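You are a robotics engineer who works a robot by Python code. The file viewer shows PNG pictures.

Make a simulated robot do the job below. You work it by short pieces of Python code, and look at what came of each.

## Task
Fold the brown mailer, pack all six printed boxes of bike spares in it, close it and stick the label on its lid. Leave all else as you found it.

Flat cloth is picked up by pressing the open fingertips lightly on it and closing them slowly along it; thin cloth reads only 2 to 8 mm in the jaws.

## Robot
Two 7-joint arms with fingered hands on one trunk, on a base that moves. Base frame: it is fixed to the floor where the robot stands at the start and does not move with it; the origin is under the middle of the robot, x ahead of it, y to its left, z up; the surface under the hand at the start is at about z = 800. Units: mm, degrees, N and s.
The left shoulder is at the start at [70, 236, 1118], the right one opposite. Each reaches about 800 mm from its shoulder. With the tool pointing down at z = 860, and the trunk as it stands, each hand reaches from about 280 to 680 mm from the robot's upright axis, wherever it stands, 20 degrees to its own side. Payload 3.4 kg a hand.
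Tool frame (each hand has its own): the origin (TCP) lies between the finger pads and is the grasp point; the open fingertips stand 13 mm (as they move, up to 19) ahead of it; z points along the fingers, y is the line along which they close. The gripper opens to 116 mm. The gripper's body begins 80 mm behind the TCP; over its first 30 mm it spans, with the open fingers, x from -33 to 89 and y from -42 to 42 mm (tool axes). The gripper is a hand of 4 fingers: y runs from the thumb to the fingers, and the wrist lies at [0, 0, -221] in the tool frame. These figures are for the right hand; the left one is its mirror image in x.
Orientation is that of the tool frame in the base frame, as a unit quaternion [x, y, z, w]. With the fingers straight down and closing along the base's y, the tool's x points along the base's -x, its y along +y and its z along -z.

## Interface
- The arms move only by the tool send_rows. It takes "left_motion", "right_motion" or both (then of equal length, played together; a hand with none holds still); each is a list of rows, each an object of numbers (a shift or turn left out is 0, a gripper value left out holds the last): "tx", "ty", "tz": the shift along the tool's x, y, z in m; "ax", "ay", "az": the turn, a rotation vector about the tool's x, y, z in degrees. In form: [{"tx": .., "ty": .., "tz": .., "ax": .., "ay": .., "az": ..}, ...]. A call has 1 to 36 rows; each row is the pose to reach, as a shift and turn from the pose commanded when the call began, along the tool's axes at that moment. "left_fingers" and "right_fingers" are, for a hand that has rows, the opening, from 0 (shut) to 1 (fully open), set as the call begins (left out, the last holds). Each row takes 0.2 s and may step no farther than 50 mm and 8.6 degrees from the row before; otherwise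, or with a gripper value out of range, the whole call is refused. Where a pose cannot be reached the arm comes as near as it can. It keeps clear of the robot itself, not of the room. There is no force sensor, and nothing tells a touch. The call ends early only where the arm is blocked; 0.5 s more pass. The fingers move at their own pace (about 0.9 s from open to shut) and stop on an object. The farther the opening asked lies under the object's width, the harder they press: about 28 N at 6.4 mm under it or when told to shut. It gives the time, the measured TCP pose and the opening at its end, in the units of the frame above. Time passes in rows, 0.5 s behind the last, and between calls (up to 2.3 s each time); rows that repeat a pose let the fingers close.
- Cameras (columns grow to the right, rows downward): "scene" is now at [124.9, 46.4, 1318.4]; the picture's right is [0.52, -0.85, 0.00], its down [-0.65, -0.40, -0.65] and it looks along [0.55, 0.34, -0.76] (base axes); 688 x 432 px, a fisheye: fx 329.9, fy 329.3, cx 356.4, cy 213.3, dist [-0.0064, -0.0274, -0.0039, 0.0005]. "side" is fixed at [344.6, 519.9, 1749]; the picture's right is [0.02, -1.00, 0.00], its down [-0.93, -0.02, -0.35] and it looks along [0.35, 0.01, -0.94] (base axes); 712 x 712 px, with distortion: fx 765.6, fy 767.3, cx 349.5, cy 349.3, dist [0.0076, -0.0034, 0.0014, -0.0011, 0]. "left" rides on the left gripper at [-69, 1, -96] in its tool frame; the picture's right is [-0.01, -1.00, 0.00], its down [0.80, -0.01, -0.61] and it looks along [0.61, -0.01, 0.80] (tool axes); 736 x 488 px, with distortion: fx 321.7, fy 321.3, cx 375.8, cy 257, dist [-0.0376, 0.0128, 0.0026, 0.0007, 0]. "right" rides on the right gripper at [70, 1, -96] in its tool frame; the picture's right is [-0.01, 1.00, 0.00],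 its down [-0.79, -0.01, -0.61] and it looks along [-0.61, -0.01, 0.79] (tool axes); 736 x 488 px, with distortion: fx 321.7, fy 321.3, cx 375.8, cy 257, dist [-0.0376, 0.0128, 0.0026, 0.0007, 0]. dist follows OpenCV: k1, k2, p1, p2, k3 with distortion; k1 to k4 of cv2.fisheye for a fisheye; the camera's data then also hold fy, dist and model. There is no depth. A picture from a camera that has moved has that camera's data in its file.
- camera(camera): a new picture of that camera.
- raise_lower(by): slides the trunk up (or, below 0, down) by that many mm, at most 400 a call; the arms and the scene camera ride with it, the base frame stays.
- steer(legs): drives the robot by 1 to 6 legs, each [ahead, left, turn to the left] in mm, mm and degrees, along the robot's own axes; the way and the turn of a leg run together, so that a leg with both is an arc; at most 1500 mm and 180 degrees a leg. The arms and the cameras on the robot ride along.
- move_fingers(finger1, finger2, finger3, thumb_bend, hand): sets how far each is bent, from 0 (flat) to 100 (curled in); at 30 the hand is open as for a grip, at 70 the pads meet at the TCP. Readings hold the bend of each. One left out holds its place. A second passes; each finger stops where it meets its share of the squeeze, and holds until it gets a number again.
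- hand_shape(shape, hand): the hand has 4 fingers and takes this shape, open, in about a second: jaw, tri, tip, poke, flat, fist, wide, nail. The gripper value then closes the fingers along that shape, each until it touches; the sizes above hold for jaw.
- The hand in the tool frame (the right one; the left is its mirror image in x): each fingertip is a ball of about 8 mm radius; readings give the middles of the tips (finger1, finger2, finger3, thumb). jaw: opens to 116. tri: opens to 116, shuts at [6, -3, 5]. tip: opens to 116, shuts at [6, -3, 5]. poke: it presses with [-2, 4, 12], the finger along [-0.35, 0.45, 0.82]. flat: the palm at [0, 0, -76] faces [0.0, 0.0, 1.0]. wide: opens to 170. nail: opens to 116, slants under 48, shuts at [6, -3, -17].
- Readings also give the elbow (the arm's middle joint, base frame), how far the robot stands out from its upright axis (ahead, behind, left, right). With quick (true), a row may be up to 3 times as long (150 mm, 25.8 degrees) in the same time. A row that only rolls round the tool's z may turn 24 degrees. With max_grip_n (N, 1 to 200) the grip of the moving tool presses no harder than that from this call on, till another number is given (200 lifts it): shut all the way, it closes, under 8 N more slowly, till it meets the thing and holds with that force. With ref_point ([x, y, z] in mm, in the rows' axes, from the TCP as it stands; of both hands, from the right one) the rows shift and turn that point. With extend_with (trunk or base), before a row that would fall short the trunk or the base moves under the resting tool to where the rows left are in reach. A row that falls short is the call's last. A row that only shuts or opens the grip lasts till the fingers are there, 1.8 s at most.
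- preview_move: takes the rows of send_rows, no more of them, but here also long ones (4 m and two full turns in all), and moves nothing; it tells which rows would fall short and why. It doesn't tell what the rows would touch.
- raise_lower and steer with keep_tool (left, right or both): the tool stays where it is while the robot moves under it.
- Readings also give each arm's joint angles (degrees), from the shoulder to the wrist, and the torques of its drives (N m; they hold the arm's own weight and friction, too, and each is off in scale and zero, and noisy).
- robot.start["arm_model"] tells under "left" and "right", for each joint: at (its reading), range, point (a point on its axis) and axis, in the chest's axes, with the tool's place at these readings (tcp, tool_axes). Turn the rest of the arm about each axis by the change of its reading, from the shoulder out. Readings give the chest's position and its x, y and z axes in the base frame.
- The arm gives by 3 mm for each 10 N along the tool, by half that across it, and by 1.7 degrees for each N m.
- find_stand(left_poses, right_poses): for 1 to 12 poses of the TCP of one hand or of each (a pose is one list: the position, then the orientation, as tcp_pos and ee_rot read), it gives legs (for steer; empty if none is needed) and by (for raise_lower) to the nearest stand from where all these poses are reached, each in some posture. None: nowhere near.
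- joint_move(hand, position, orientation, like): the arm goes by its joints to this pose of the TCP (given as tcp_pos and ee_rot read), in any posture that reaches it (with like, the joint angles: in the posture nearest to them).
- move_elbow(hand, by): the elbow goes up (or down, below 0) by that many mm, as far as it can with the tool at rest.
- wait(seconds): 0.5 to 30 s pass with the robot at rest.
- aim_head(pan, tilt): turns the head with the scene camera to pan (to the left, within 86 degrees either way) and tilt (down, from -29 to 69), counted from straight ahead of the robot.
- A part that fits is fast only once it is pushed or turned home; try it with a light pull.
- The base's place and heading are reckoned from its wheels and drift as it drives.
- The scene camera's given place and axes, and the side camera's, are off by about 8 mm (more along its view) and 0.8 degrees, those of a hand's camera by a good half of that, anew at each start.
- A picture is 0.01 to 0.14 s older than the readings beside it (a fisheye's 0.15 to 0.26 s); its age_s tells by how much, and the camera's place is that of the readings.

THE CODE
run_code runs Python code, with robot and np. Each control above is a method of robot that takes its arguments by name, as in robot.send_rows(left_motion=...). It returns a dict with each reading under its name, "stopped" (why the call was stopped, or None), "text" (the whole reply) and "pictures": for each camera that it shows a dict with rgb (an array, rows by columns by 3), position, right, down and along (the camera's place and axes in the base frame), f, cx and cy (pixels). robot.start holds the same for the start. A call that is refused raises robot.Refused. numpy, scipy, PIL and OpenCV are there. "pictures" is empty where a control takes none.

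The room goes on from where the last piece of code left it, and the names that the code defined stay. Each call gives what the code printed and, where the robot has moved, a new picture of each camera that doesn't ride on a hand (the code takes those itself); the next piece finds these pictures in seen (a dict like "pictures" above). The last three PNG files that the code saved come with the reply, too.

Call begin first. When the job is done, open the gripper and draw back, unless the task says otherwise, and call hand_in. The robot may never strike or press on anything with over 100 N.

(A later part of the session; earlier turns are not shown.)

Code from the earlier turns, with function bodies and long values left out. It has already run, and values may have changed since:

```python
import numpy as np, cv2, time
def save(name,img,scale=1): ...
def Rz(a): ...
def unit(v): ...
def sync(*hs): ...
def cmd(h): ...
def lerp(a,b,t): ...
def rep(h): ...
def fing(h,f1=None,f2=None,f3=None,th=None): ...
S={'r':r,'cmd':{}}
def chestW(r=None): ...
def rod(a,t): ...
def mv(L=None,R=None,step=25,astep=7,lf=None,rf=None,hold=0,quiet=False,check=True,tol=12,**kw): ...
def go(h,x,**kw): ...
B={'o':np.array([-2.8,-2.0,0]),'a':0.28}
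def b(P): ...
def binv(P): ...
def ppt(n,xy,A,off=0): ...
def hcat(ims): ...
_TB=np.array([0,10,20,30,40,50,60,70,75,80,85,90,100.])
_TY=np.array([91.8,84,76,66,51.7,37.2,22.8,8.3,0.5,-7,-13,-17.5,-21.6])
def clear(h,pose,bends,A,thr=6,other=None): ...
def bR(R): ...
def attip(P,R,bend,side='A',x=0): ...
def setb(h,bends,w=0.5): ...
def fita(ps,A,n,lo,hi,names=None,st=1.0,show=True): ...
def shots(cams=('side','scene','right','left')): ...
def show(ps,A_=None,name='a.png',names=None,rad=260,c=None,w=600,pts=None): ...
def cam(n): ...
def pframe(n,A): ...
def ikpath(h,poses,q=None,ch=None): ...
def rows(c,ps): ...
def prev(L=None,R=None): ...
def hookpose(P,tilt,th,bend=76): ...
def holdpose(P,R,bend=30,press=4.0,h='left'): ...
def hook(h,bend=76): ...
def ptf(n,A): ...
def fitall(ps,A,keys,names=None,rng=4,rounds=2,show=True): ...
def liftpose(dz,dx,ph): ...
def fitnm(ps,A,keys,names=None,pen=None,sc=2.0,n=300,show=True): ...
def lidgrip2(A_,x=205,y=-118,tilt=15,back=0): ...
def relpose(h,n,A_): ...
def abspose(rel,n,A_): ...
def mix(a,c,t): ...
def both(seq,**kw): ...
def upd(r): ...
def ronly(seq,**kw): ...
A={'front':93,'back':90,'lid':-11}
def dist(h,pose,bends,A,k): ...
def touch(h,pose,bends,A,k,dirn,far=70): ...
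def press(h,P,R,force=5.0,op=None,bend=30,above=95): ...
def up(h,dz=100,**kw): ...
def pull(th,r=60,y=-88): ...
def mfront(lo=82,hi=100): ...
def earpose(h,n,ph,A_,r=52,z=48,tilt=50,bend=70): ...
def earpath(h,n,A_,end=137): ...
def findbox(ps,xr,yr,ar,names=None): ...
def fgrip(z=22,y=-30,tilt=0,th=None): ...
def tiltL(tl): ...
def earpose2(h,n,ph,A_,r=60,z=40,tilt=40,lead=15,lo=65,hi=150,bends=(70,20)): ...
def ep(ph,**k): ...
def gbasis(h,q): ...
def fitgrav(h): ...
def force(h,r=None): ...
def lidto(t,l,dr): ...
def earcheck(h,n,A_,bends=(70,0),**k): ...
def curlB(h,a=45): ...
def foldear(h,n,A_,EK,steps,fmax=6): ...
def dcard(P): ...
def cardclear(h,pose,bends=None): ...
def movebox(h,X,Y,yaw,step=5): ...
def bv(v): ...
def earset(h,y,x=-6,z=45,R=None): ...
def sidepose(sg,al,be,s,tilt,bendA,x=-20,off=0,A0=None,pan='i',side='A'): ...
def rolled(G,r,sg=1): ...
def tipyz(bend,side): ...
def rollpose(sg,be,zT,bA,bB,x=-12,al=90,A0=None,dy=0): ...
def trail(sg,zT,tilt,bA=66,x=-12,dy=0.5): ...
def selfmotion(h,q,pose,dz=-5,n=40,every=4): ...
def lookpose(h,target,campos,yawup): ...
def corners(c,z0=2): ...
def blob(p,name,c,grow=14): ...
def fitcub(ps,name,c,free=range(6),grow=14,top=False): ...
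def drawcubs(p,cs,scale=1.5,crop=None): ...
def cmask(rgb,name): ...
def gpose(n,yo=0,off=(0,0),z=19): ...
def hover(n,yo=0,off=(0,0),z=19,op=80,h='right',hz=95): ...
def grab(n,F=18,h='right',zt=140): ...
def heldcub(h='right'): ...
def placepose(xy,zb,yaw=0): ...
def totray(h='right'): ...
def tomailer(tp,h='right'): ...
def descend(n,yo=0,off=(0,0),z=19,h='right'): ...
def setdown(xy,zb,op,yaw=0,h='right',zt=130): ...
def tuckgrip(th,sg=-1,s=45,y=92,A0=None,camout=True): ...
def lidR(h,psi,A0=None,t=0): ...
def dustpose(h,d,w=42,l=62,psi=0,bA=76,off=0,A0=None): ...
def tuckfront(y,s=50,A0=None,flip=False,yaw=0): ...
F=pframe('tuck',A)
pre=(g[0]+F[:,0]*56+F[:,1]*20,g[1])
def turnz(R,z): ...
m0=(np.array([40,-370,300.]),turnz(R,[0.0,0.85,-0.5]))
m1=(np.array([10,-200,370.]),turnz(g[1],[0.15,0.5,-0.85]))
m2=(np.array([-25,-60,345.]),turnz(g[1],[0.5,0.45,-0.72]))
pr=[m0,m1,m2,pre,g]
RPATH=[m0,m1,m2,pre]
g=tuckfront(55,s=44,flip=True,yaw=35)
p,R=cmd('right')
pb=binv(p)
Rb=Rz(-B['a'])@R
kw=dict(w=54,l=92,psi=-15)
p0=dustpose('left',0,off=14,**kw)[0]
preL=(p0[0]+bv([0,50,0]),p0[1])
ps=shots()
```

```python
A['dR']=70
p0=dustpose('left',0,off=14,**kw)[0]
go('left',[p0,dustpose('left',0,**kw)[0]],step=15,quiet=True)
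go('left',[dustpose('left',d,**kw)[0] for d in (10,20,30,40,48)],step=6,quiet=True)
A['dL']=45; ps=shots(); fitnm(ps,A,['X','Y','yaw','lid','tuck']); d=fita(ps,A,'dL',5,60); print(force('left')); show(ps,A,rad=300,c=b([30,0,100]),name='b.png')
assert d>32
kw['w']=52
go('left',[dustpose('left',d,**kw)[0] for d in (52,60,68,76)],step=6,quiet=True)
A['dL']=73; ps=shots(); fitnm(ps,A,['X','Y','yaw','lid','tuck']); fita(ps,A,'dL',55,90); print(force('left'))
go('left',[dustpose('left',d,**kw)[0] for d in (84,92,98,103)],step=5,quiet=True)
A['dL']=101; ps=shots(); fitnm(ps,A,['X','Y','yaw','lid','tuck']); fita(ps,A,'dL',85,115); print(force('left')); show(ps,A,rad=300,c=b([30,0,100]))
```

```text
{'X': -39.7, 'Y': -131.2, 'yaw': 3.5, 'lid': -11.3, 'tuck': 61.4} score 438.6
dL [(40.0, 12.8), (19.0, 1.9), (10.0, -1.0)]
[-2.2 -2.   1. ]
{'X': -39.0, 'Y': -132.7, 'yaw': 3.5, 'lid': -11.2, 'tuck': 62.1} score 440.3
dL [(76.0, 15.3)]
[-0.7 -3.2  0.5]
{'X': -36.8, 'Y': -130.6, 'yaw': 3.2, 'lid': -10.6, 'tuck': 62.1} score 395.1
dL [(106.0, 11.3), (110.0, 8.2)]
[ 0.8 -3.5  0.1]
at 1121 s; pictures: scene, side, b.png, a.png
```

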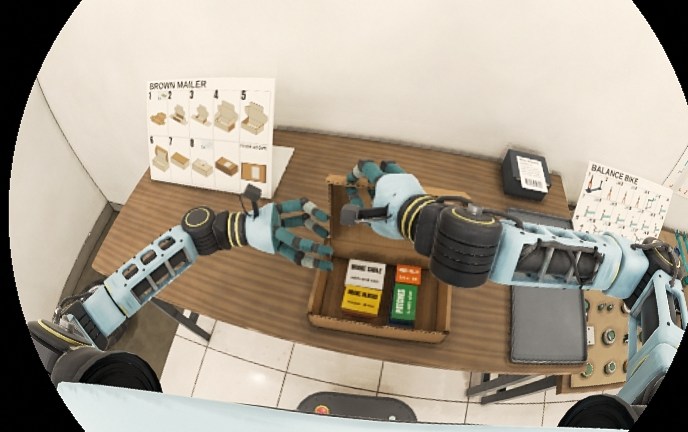

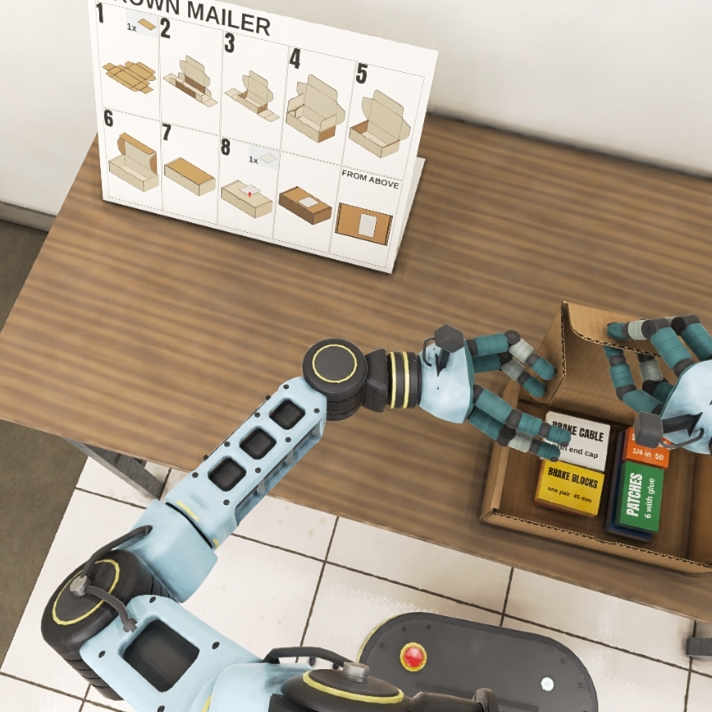

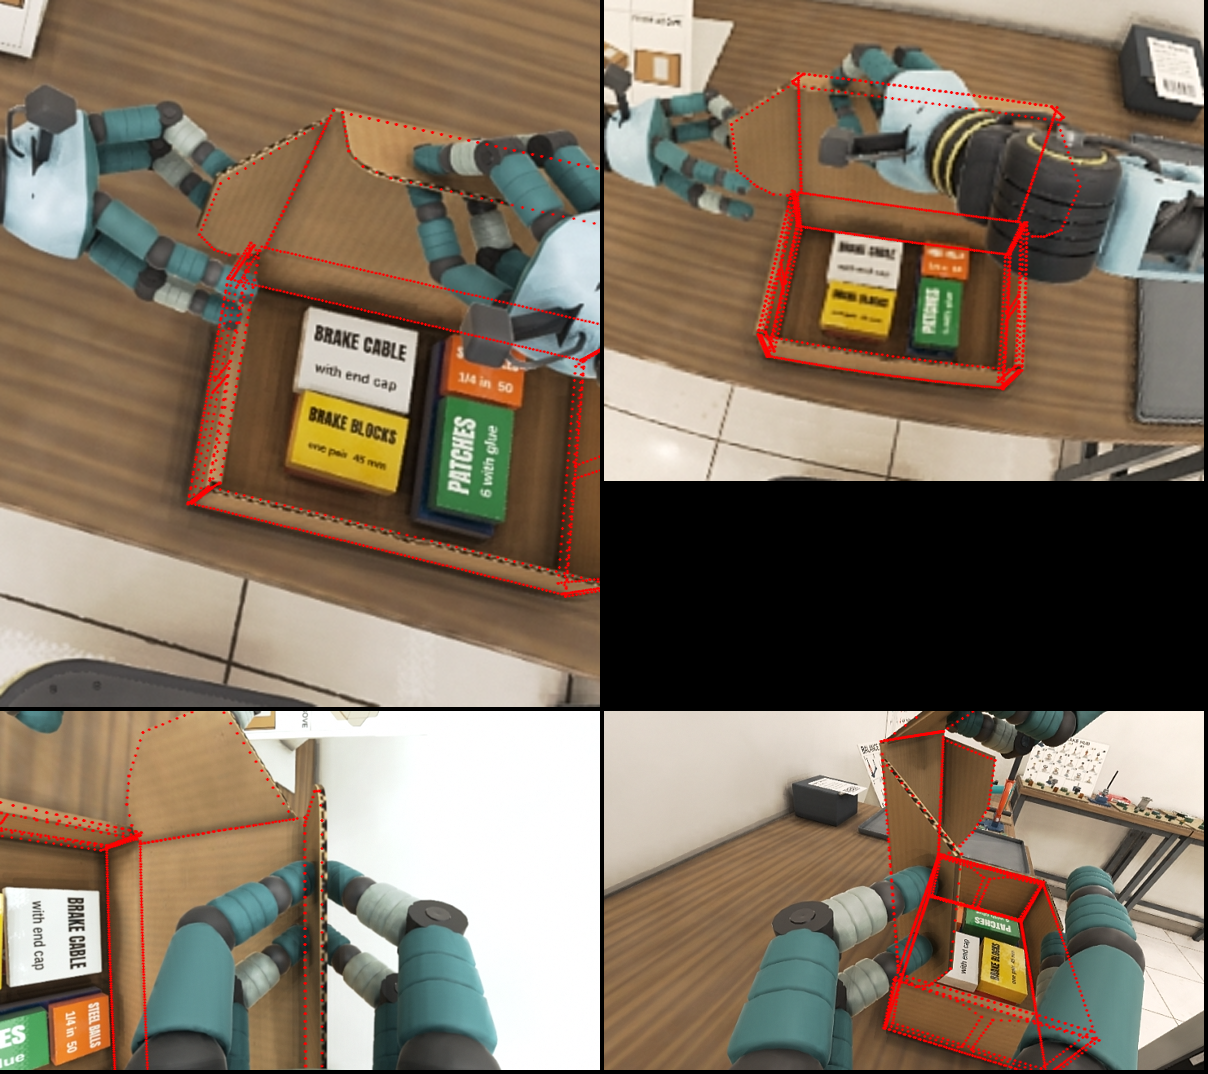

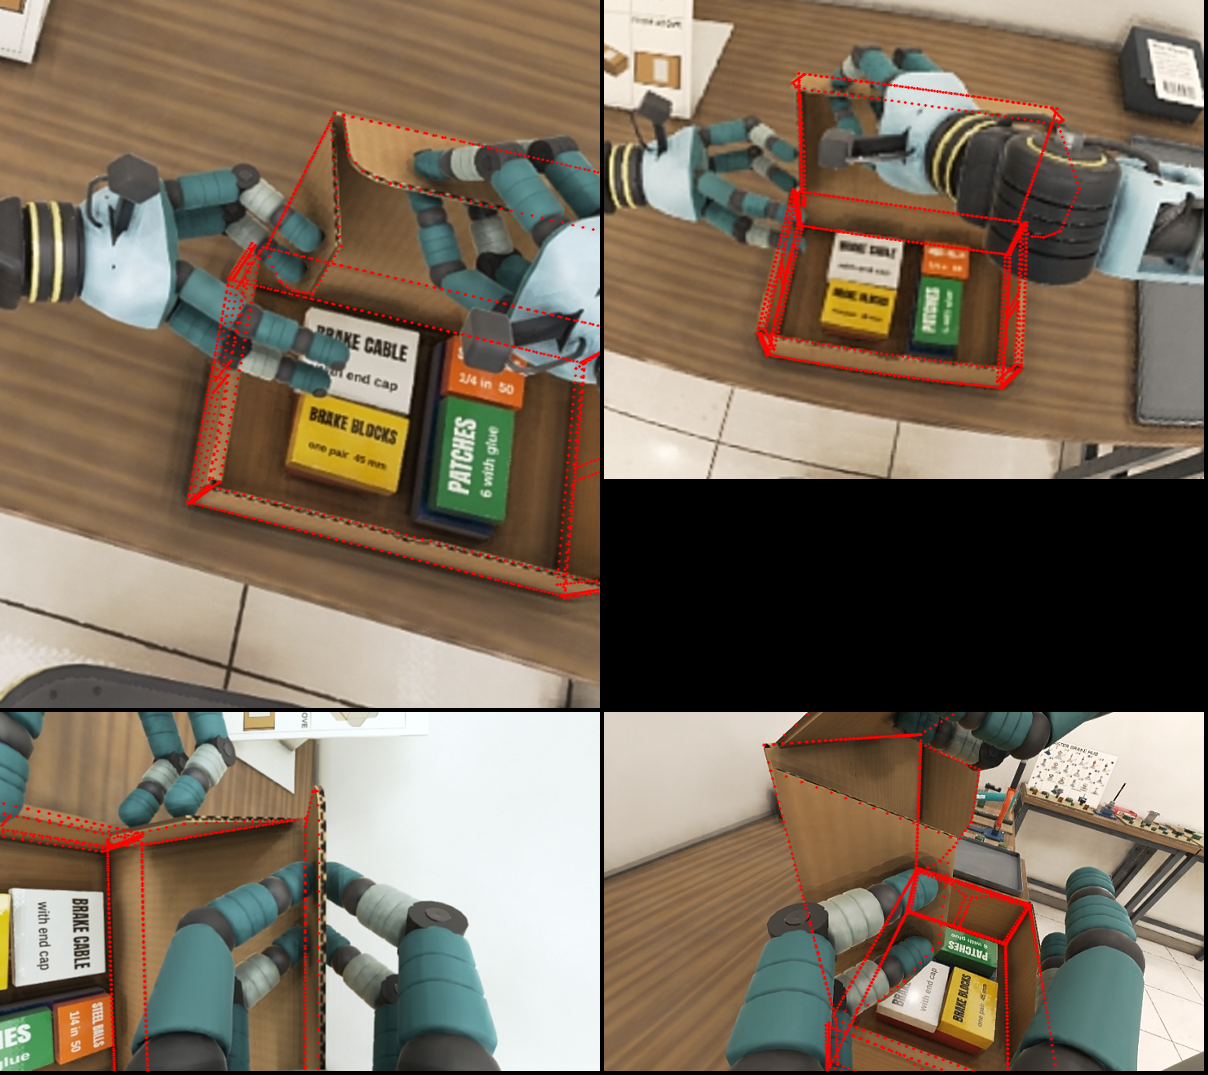

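```python
pp=[dustpose('left',d,**kw)[0] for d in (92,80,68,56,48)]
go('left',pp+[(pp[-1][0]+bv([0,70,0]),pp[-1][1])],step=10,quiet=True)
p,R=cmd('right'); go('right',(p,R),rf=0.4,hold=3,quiet=True); F=pframe('tuck',A)
go('right',[(p+F[:,0]*58+F[:,1]*20,R),m2,m1,(np.array([50,-390,300.]),m0[1])],step=25)
A['dL']=72; ps=shots(); fita(ps,A,'dL',50,90); fita(ps,A,'dR',50,90); fitnm(ps,A,['X','Y','yaw','lid','tuck','dL','dR']); show(ps,A,rad=300,c=b([30,0,100]))
```

```text
right pos [  49.  -389.6  299.7] err [-1.   0.4 -0.3] rot err [ 0.  -0.3  0.1] open 47.0 bend [54.0, 54.0, 54.0, 54.0] q [32, 85, -35, 98, 144, -74, 19]
dL [(75.0, 4.8), (80.0, 3.2)]
dR [(74.0, 2.9), (69.0, 1.9)]
{'X': -36.2, 'Y': -129.8, 'yaw': 3.3, 'lid': -9.1, 'tuck': 60.1, 'dL': 74.6, 'dR': 72.2} score 512.1
at 1133 s; pictures: scene, side, a.png
```

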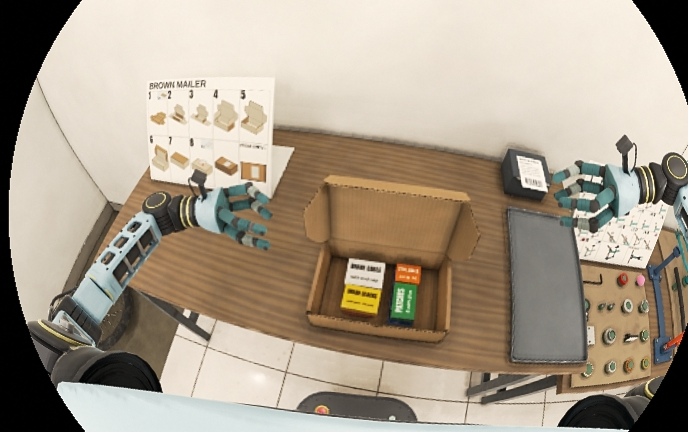

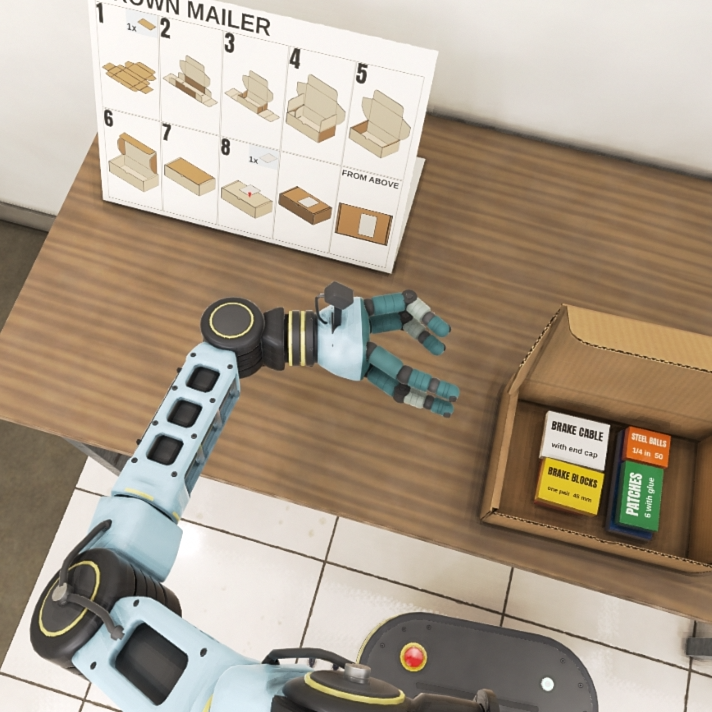

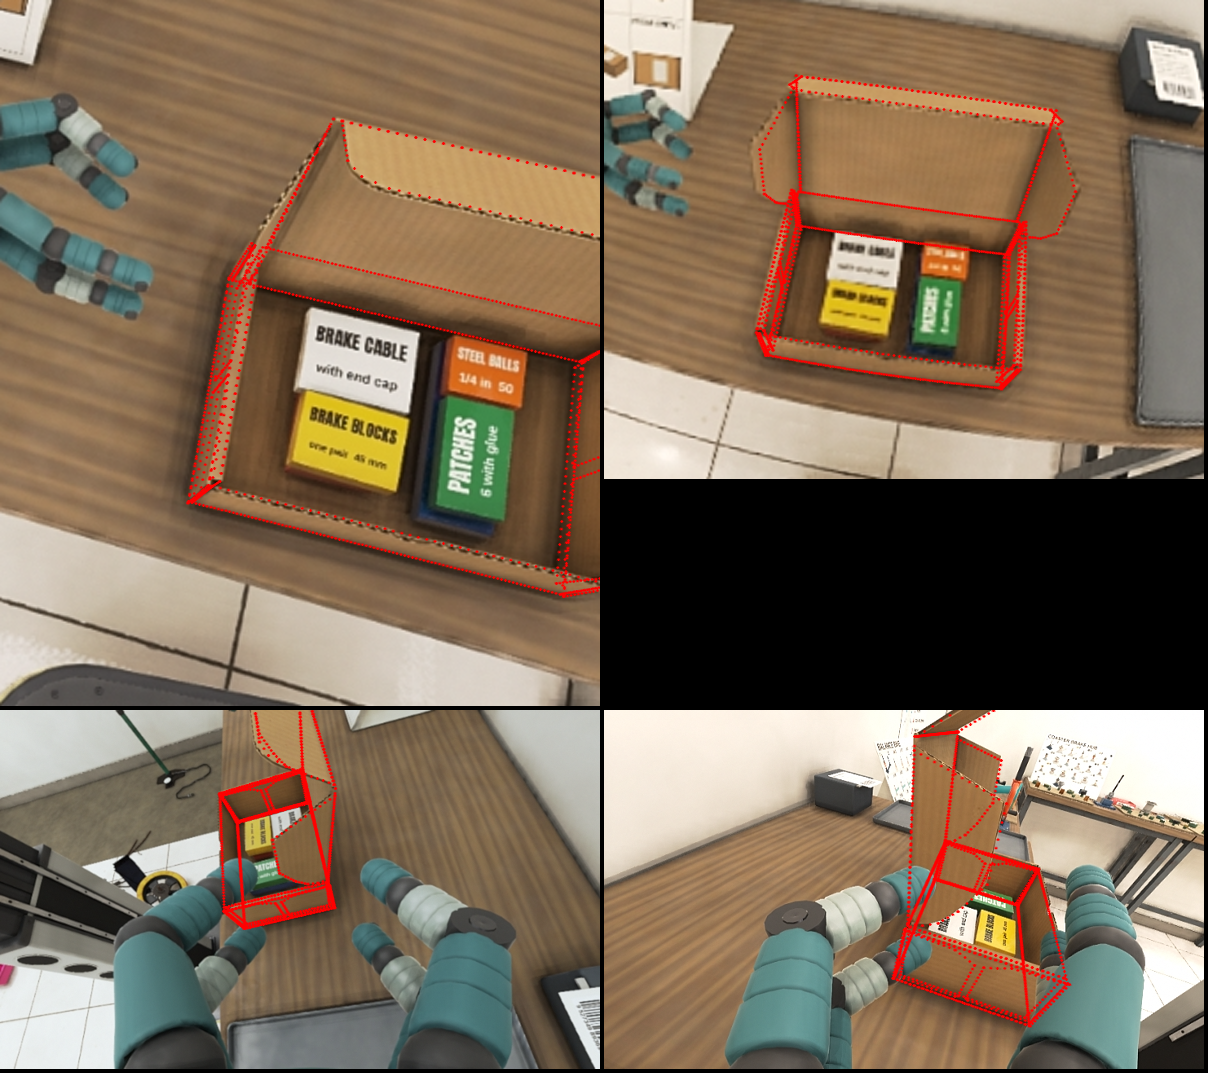

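```python
A['dL']=69
r=upd(robot.steer(legs=[[55,0,0]],keep_tool='both')); r=upd(robot.raise_lower(by=-50,keep_tool='both')); sync(); print(chestW()[0]); rep('left'); rep('right')
ps=shots(); fitnm(ps,A,['X','Y','yaw','lid','tuck'])
BEND=53.0
def corner(h,phi,d=93,l=100,w=50,back=0,out=0,A0=None):
    sg=1 if h=='left' else -1; n='dL' if sg>0 else 'dR'; A2={**(A0 or A),'lid':phi,n:d}
    F=pframe('lid',A2); m=-F[:,2]; gap=2*np.interp(BEND,_TB,_TY)
    A3={**A2,n:93}; PB=ppt(n,[160+l,sg*(117.5+w)],A3,off=-9.4)[0]; o=ppt('lid',[160+l,0],A2)[0]
    dm=9.4+back-(PB-o)@m; psi=np.degrees(np.arccos(min(1,dm/gap)))
    R=lidR(h,psi,A2); p=attip(PB,R,BEND,'B')[0]
    yB=(ppt(n,[160+l,sg*(117.5+w)],A2,off=-9.4)[0]-PB)@F[:,1]
    return (p+F[:,1]*(yB+sg*out),R),A2,psi
for h in ('left','right'):
    pl=[]
    for phi,d,out,back in ((-9,70,40,2),(-9,70,0,2),(-9,93,0,2),(10,93,0,0),(30,93,0,0),(52,93,0,0)):
        P_,A2,psi=corner(h,phi,d,out=out); P_=(P_[0]-pframe('lid',A2)[:,2]*back,P_[1]); pl.append(P_); print(phi,d,round(psi),np.round(P_[0]),clear(h,P_,BEND,A2))
    prev(**{h[0].upper():pl}); ikpath(h,pl)
    if h=='left': print(cardclear(h,pl[0],BEND))
```

```text
[-361.82 -145.69  397.3 ]
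left pos [ 18.8  99.  177.8] err [0. 0. 0.] rot err [0. 0. 0.] open 58.8 bend [76.0, 76.0, 20.0, 15.0] q [-12, 63, -8, 104, 152, -62, -2]
right pos [  47.6 -390.1  301.4] err [0. 0. 0.] rot err [0. 0. 0.] open 47.0 bend [54.0, 54.0, 54.0, 54.0] q [32, 105, -38, 110, 161, -71, 13]
{'X': -36.1, 'Y': -130.1, 'yaw': 3.3, 'lid': -8.9, 'tuck': 61.0} score 527.7
-9 70 25 [ 35.  49. 181.] []
-9 70 25 [ 37.   9. 181.] ['lid:t0 2', 'dL:t3 -2']
-9 93 25 [ 38. -11. 181.] ['lid:t1 2', 'dL:t2 -0']
10 93 25 [  3. -13. 175.] ['lid:t0 -0', 'dL:t3 -0']
30 93 25 [-27. -14. 157.] ['lid:t1 -0', 'dL:t2 -0']
52 93 25 [-51. -16. 126.] ['lid:t0 -0', 'dL:t2 -0', 'sL:d2 1', 'pL:t2 1', 'iL:t2 1']
ok
   q [34, 35, -33, 65, 137, -108, 3] m 7 err 0.0 0.0 elbow [-187.  253.  217.] wrist [114. 255. 166.]
   q [31, 30, -30, 69, 132, -104, 6] m 11 err 0.0 0.0 elbow [-186.  233.  203.] wrist [116. 215. 166.]
   q [31, 28, -30, 70, 130, -102, 7] m 13 err 0.0 0.0 elbow [-185.  224.  197.] wrist [117. 196. 166.]
   q [25, 35, -29, 85, 127, -97, -7] m 18 err 0.0 0.0 elbow [-217.  251.  197.] wrist [ 82. 194. 190.]
   q [17, 42, -28, 98, 123, -90, -24] m 25 err 0.0 0.0 elbow [-252.  275.  202.] wrist [ 41. 191. 202.]
   q [6, 47, -24, 109, 115, -81, -44] m 34 err 0.0 0.0 elbow [-294.  290.  206.] wrist [ -6. 189. 199.]
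(45, 'wr')
-9 70 25 [  55. -300.  181.] []
-9 70 25 [  53. -260.  181.] ['lid:t1 2', 'dR:t3 -2']
-9 93 25 [  51. -240.  181.] ['lid:t0 2', 'dR:t2 -0']
10 93 25 [  17. -242.  175.] ['lid:t1 -0', 'dR:t2 -0']
30 93 25 [ -14. -244.  157.] ['lid:t1 -0', 'dR:t2 -0']
52 93 25 [ -38. -246.  126.] ['lid:t0 -0', 'dR:t3 -0', 'sR:d2 1', 'pR:t2 1', 'iR:t2 1']
ok
   q [27, 47, -33, 73, 145, -103, 0] m 12 err 0.0 0.0 elbow [-136. -549.  230.] wrist [ 157. -495.  166.]
   q [22, 37, -22, 76, 134, -103, 7] m 12 err 0.0 0.0 elbow [-142. -516.  198.] wrist [ 155. -456.  166.]
   q [22, 34, -21, 78, 132, -101, 9] m 14 err 0.0 0.0 elbow [-142. -505.  191.] wrist [ 154. -436.  166.]
   q [14, 40, -19, 92, 128, -96, -6] m 19 err 0.0 0.0 elbow [-171. -534.  195.] wrist [ 118. -438.  190.]
   q [5, 46, -16, 104, 124, -89, -24] m 26 err 0.0 0.0 elbow [-203. -560.  205.] wrist [  77. -441.  202.]
   q [-8, 49, -10, 113, 116, -80, -45] m 31 err 0.0 0.0 elbow [-244. -577.  213.] wrist [  30. -443.  199.]
at 1136 s; pictures: scene, side
```

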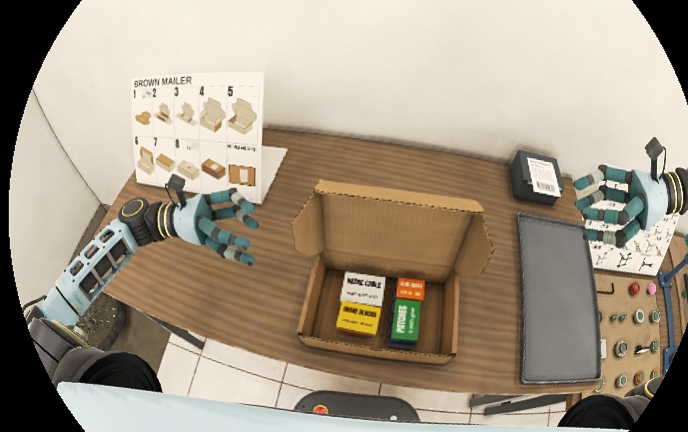

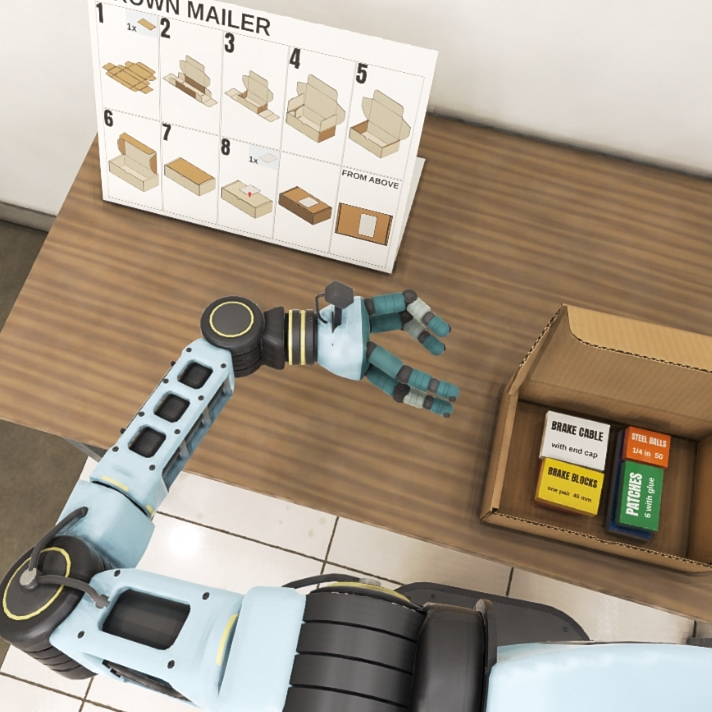

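```python
def cpose(h,phi,d=93,out=0,back=0,**k):
    P_,A2,psi=corner(h,phi,d,out=out,l=104,w=49,**k); return (P_[0]-pframe('lid',A2)[:,2]*back,P_[1])
ph=A['lid']; L0=cpose('left',ph,70,40,3); R0=cpose('right',ph,70,40,3)
print([clear('left',lerp(cmd('left'),L0,t),BEND,A,thr=10) for t in np.linspace(0,1,6)],[clear('right',lerp(cmd('right'),R0,t),BEND,A,thr=10) for t in np.linspace(0,1,6)])
mv(L=[cmd('left'),L0],R=[(np.array([50,-340,220.]),lerp(cmd('right'),R0,0.7)[1]),R0],step=20,lf=0.43,rf=0.43,max_grip_n=200)
print(S['r']['left_fingertips'],S['r']['right_fingertips'])
ps=shots(); fitnm(ps,A,['X','Y','yaw','lid']); ph=A['lid']
mv(L=[cpose('left',ph,d,0,3) for d in (66,80,93)],R=[cpose('right',ph,d,0,3) for d in (66,80,93)],step=6)
A.update(dL=93,dR=93); ps=shots(); fitnm(ps,A,['X','Y','yaw','lid']); fitnm(ps,A,['dL','dR']); show(ps,A,rad=260,c=b([30,0,100])); print(force('left'),force('right'))
```

```text
[[], [], [], [], [], []] [[], [], [], [], [], []]
left pos [ 35.9  48.6 182.1] err [-1.1  1.4 -2.1] rot err [ 0.1 -0.   0.2] open 49.7 bend [53.0, 53.0, 53.0, 52.0] q [36, 35, -37, 64, 139, -108, 2]
right pos [  58.2 -297.6  184.4] err [1.4 0.4 0.2] rot err [ 0.1 -0.3  0. ] open 50.1 bend [53.0, 53.0, 53.0, 52.0] q [34, 50, -45, 71, 151, -102, -5]
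[[-18.9, 32.5, 5.2], [18.9, 33.0, 4.5], [18.5, -33.1, 4.8], [-17.8, -32.7, 4.1]] [[18.4, 32.9, 4.2], [-19.4, 32.9, 4.7], [-19.3, -32.7, 3.9], [18.5, -33.2, 3.3]]
{'X': -36.5, 'Y': -129.5, 'yaw': 3.5, 'lid': -9.1} score 488.1
left pos [ 39.9  -7.8 181.7] err [ 0.1  2.7 -2.5] rot err [ 0.  -0.2 -0.2] open 50.5 bend [53.0, 53.0, 52.0, 52.0] q [35, 31, -38, 69, 136, -101, 5]
right pos [  55.9 -238.6  183.8] err [ 2.  -0.4 -0.4] rot err [0.1 0.1 0.2] open 50.9 bend [53.0, 53.0, 52.0, 52.0] q [35, 45, -46, 76, 149, -95, -1]
{'X': -36.8, 'Y': -130.1, 'yaw': 3.2, 'lid': -9.3} score 479.6
{'dL': 86.8, 'dR': 91.7} score 487.3
[ 0.3 -3.   0.8] [ 0.5  1.9 -1. ]
at 1142 s; pictures: scene, side, a.png
```

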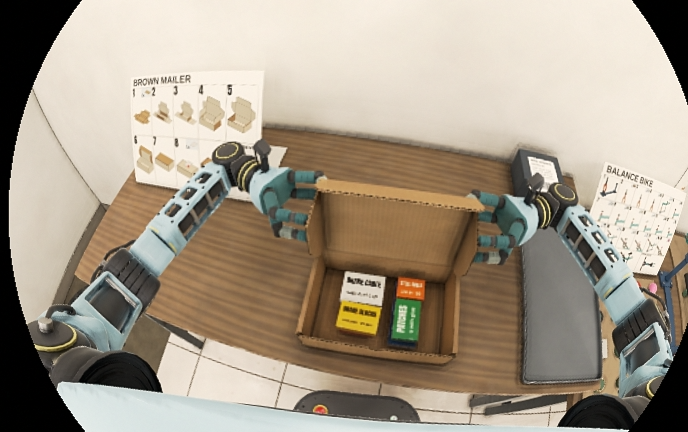

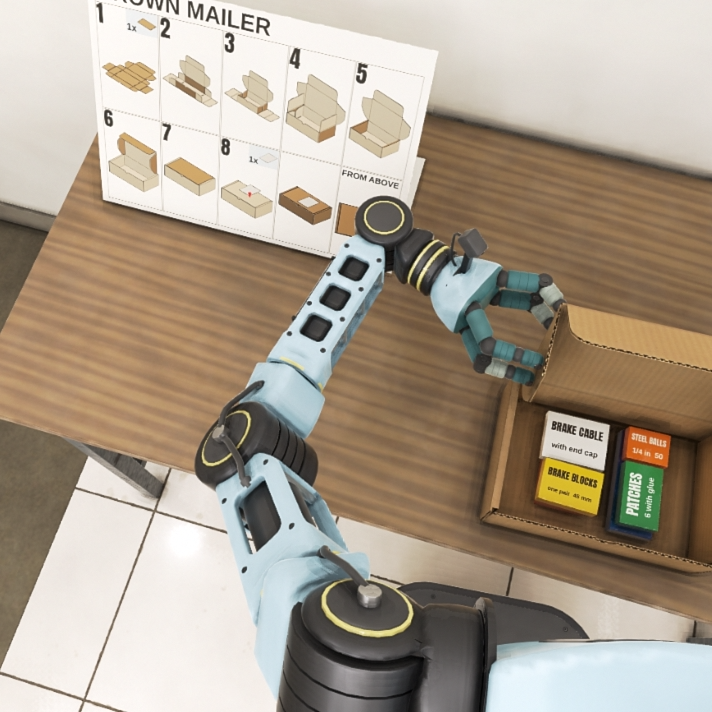

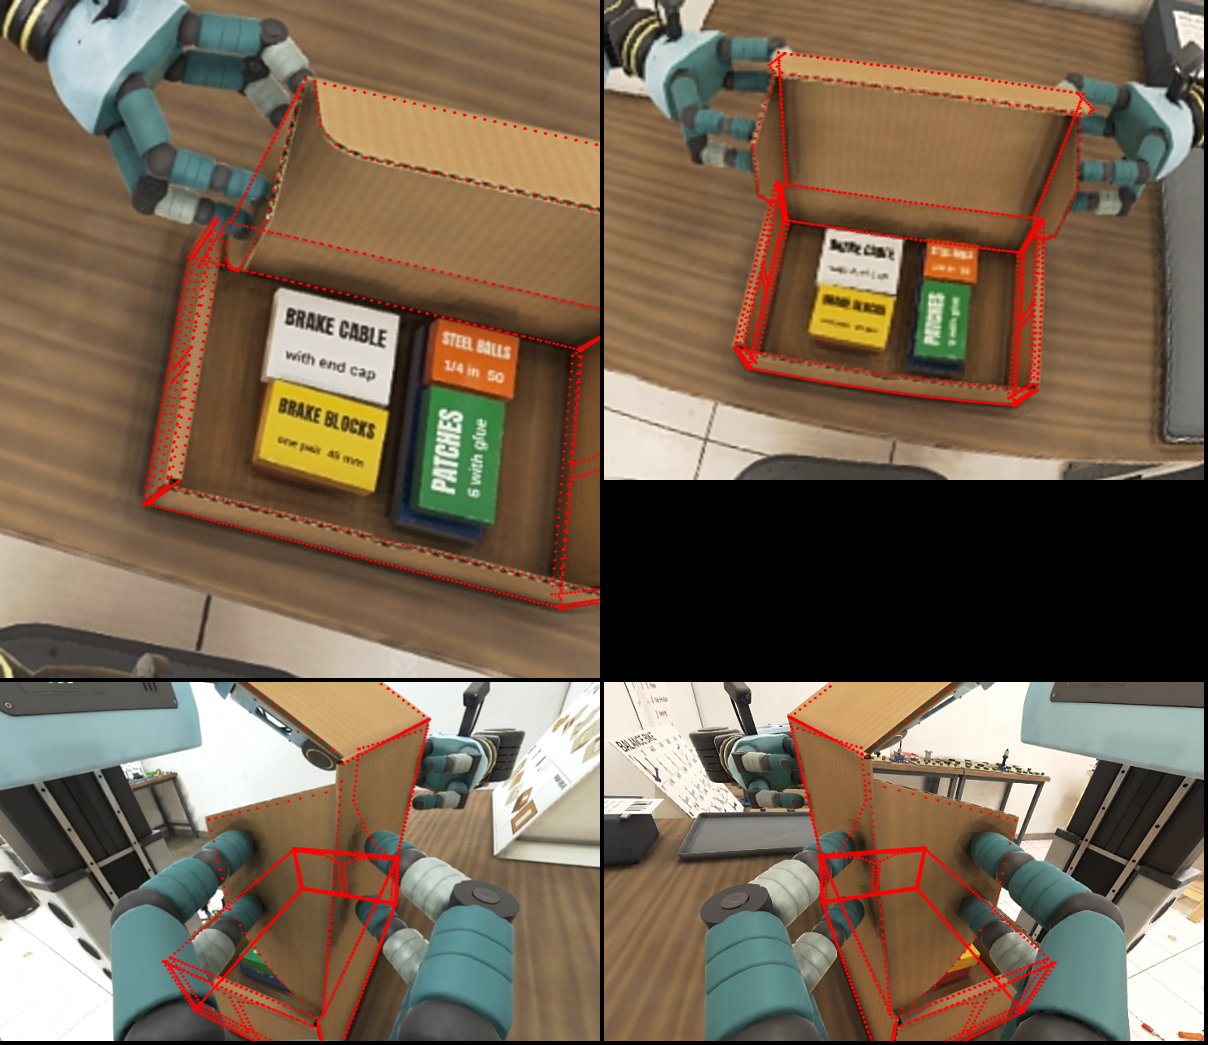

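```python
DL,DR=100,96
def lidto(phs,**kw):
    mv(L=[cpose('left',p_,DL,0,-1) for p_ in phs],R=[cpose('right',p_,DR,0,-1) for p_ in phs],step=6,astep=3,**kw)
mv(L=cpose('left',ph,DL,0,2),R=cpose('right',ph,DR,0,2),step=3,quiet=True)
lidto([-4,2,8],quiet=True)
A.update(lid=7,dL=94,dR=94); ps=shots(); fitnm(ps,A,['X','Y','yaw','lid']); fitnm(ps,A,['dL','dR']); print(force('left'),force('right')); show(ps,A,rad=240,c=b([30,0,100]),name='b.png')
assert A['dL']>89 and A['dR']>89
lidto([13,18,23])
A.update(lid=22); ps=shots(); fitnm(ps,A,['X','Y','yaw','lid']); fitnm(ps,A,['dL','dR']); show(ps,A,rad=240,c=b([30,0,100])); print(force('left'),force('right'))
```

```text
{'X': -36.3, 'Y': -129.0, 'yaw': 3.3, 'lid': 7.8} score 424.4
{'dL': 98.1, 'dR': 95.4} score 430.2
[-1.4 -2.3 -0.3] [ 0.3  0.6 -0.1]
left pos [-20.8 -19.4 166.2] err [-1.8  0.4 -1.4] rot err [ 0.   0.  -0.1] open 50.6 bend [53.0, 53.0, 52.0, 52.0] q [23, 41, -33, 95, 126, -91, -17]
right pos [  -5.  -238.3  168.4] err [1.2 0.6 0.8] rot err [0.1 0.  0.3] open 49.4 bend [53.0, 53.0, 53.0, 53.0] q [23, 58, -40, 100, 140, -82, -26]
{'X': -38.3, 'Y': -129.1, 'yaw': 3.6, 'lid': 21.8} score 362.2
{'dL': 96.0, 'dR': 95.4} score 363.2
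[-1.6 -1.8 -1.4] [ 0.   0.3 -0.4]
at 1147 s; pictures: scene, side, b.png, a.png
```

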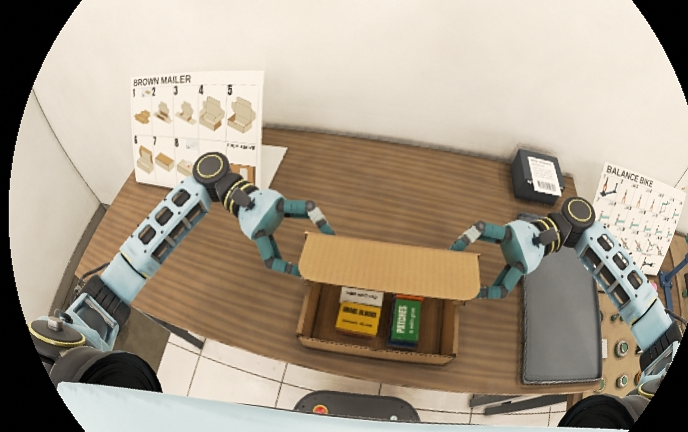

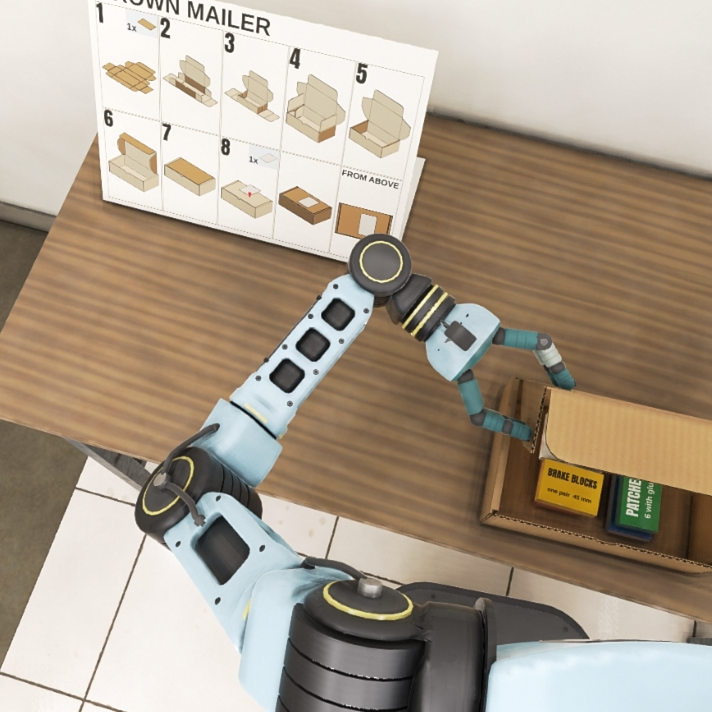

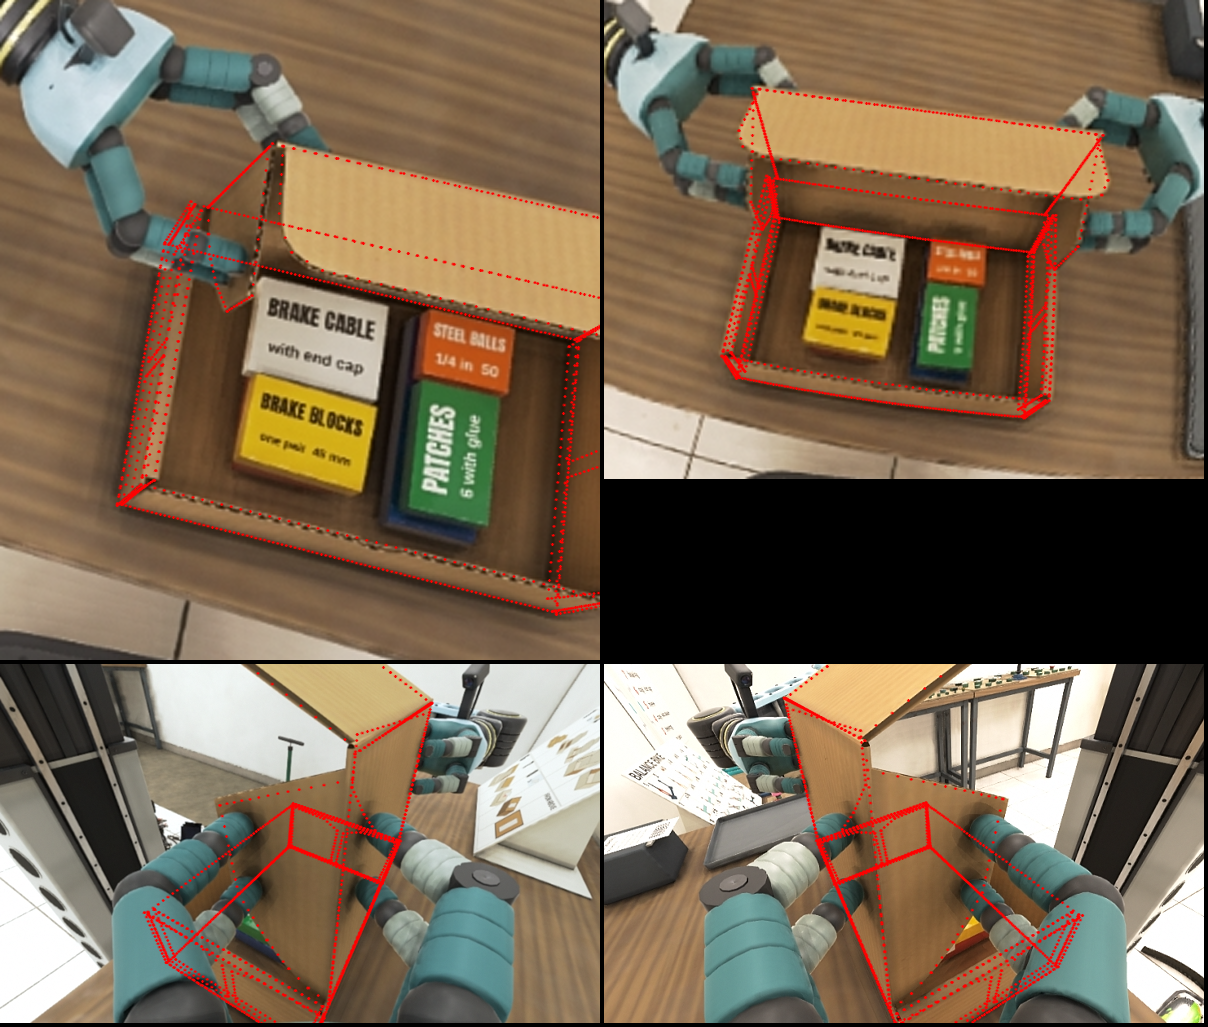

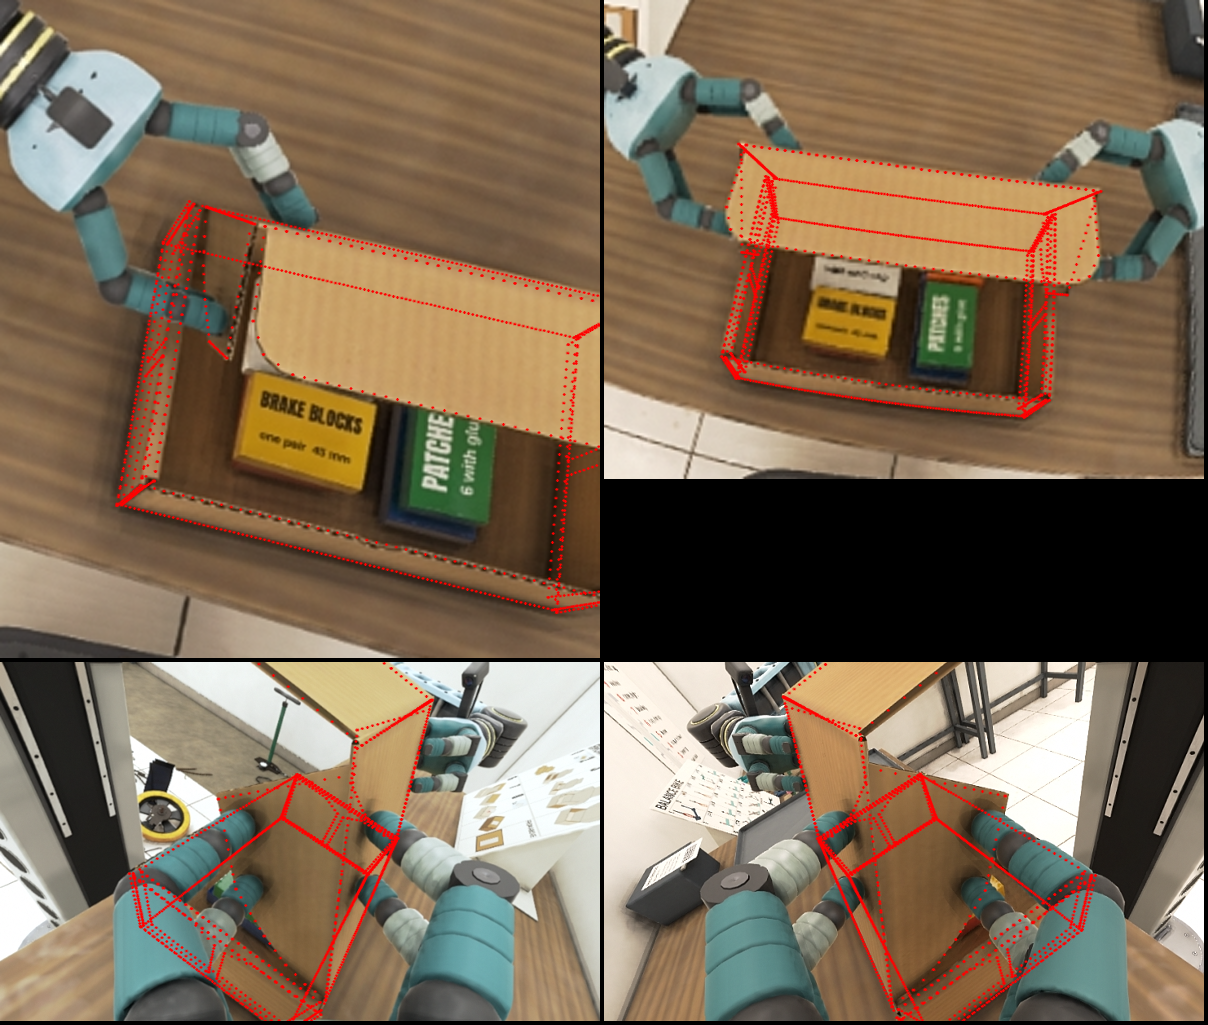

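```python
B['o'][0]=-37
DL,DR=98,95
lidto([29,35,41,47])
A.update(lid=46,dL=93,dR=93); ps=shots(); fitnm(ps,A,['X','Y','yaw','lid']); show(ps,A,rad=240,c=b([0,0,100])); print(force('left'),force('right'))
save('b.png',hcat([ps[3]['rgb'],ps[2]['rgb']]))
```

```text
left pos [-51.8 -17.9 136.4] err [-0.7  2.1 -0.1] rot err [-0.1 -0.   0.1] open 48.9 bend [53.0, 53.0, 53.0, 54.0] q [10, 48, -27, 109, 117, -81, -37]
right pos [ -35.7 -242.   135.2] err [ 1.5 -0.4 -1.3] rot err [ 0.1 -0.1  0. ] open 50.0 bend [53.0, 53.0, 53.0, 53.0] q [12, 68, -36, 113, 134, -68, -49]
{'X': -39.3, 'Y': -128.8, 'yaw': 4.3, 'lid': 46.6} score 387.6
[-1.3  0.5 -1.4] [0.1 0.3 0.4]
at 1150 s; pictures: scene, side, a.png, b.png
```

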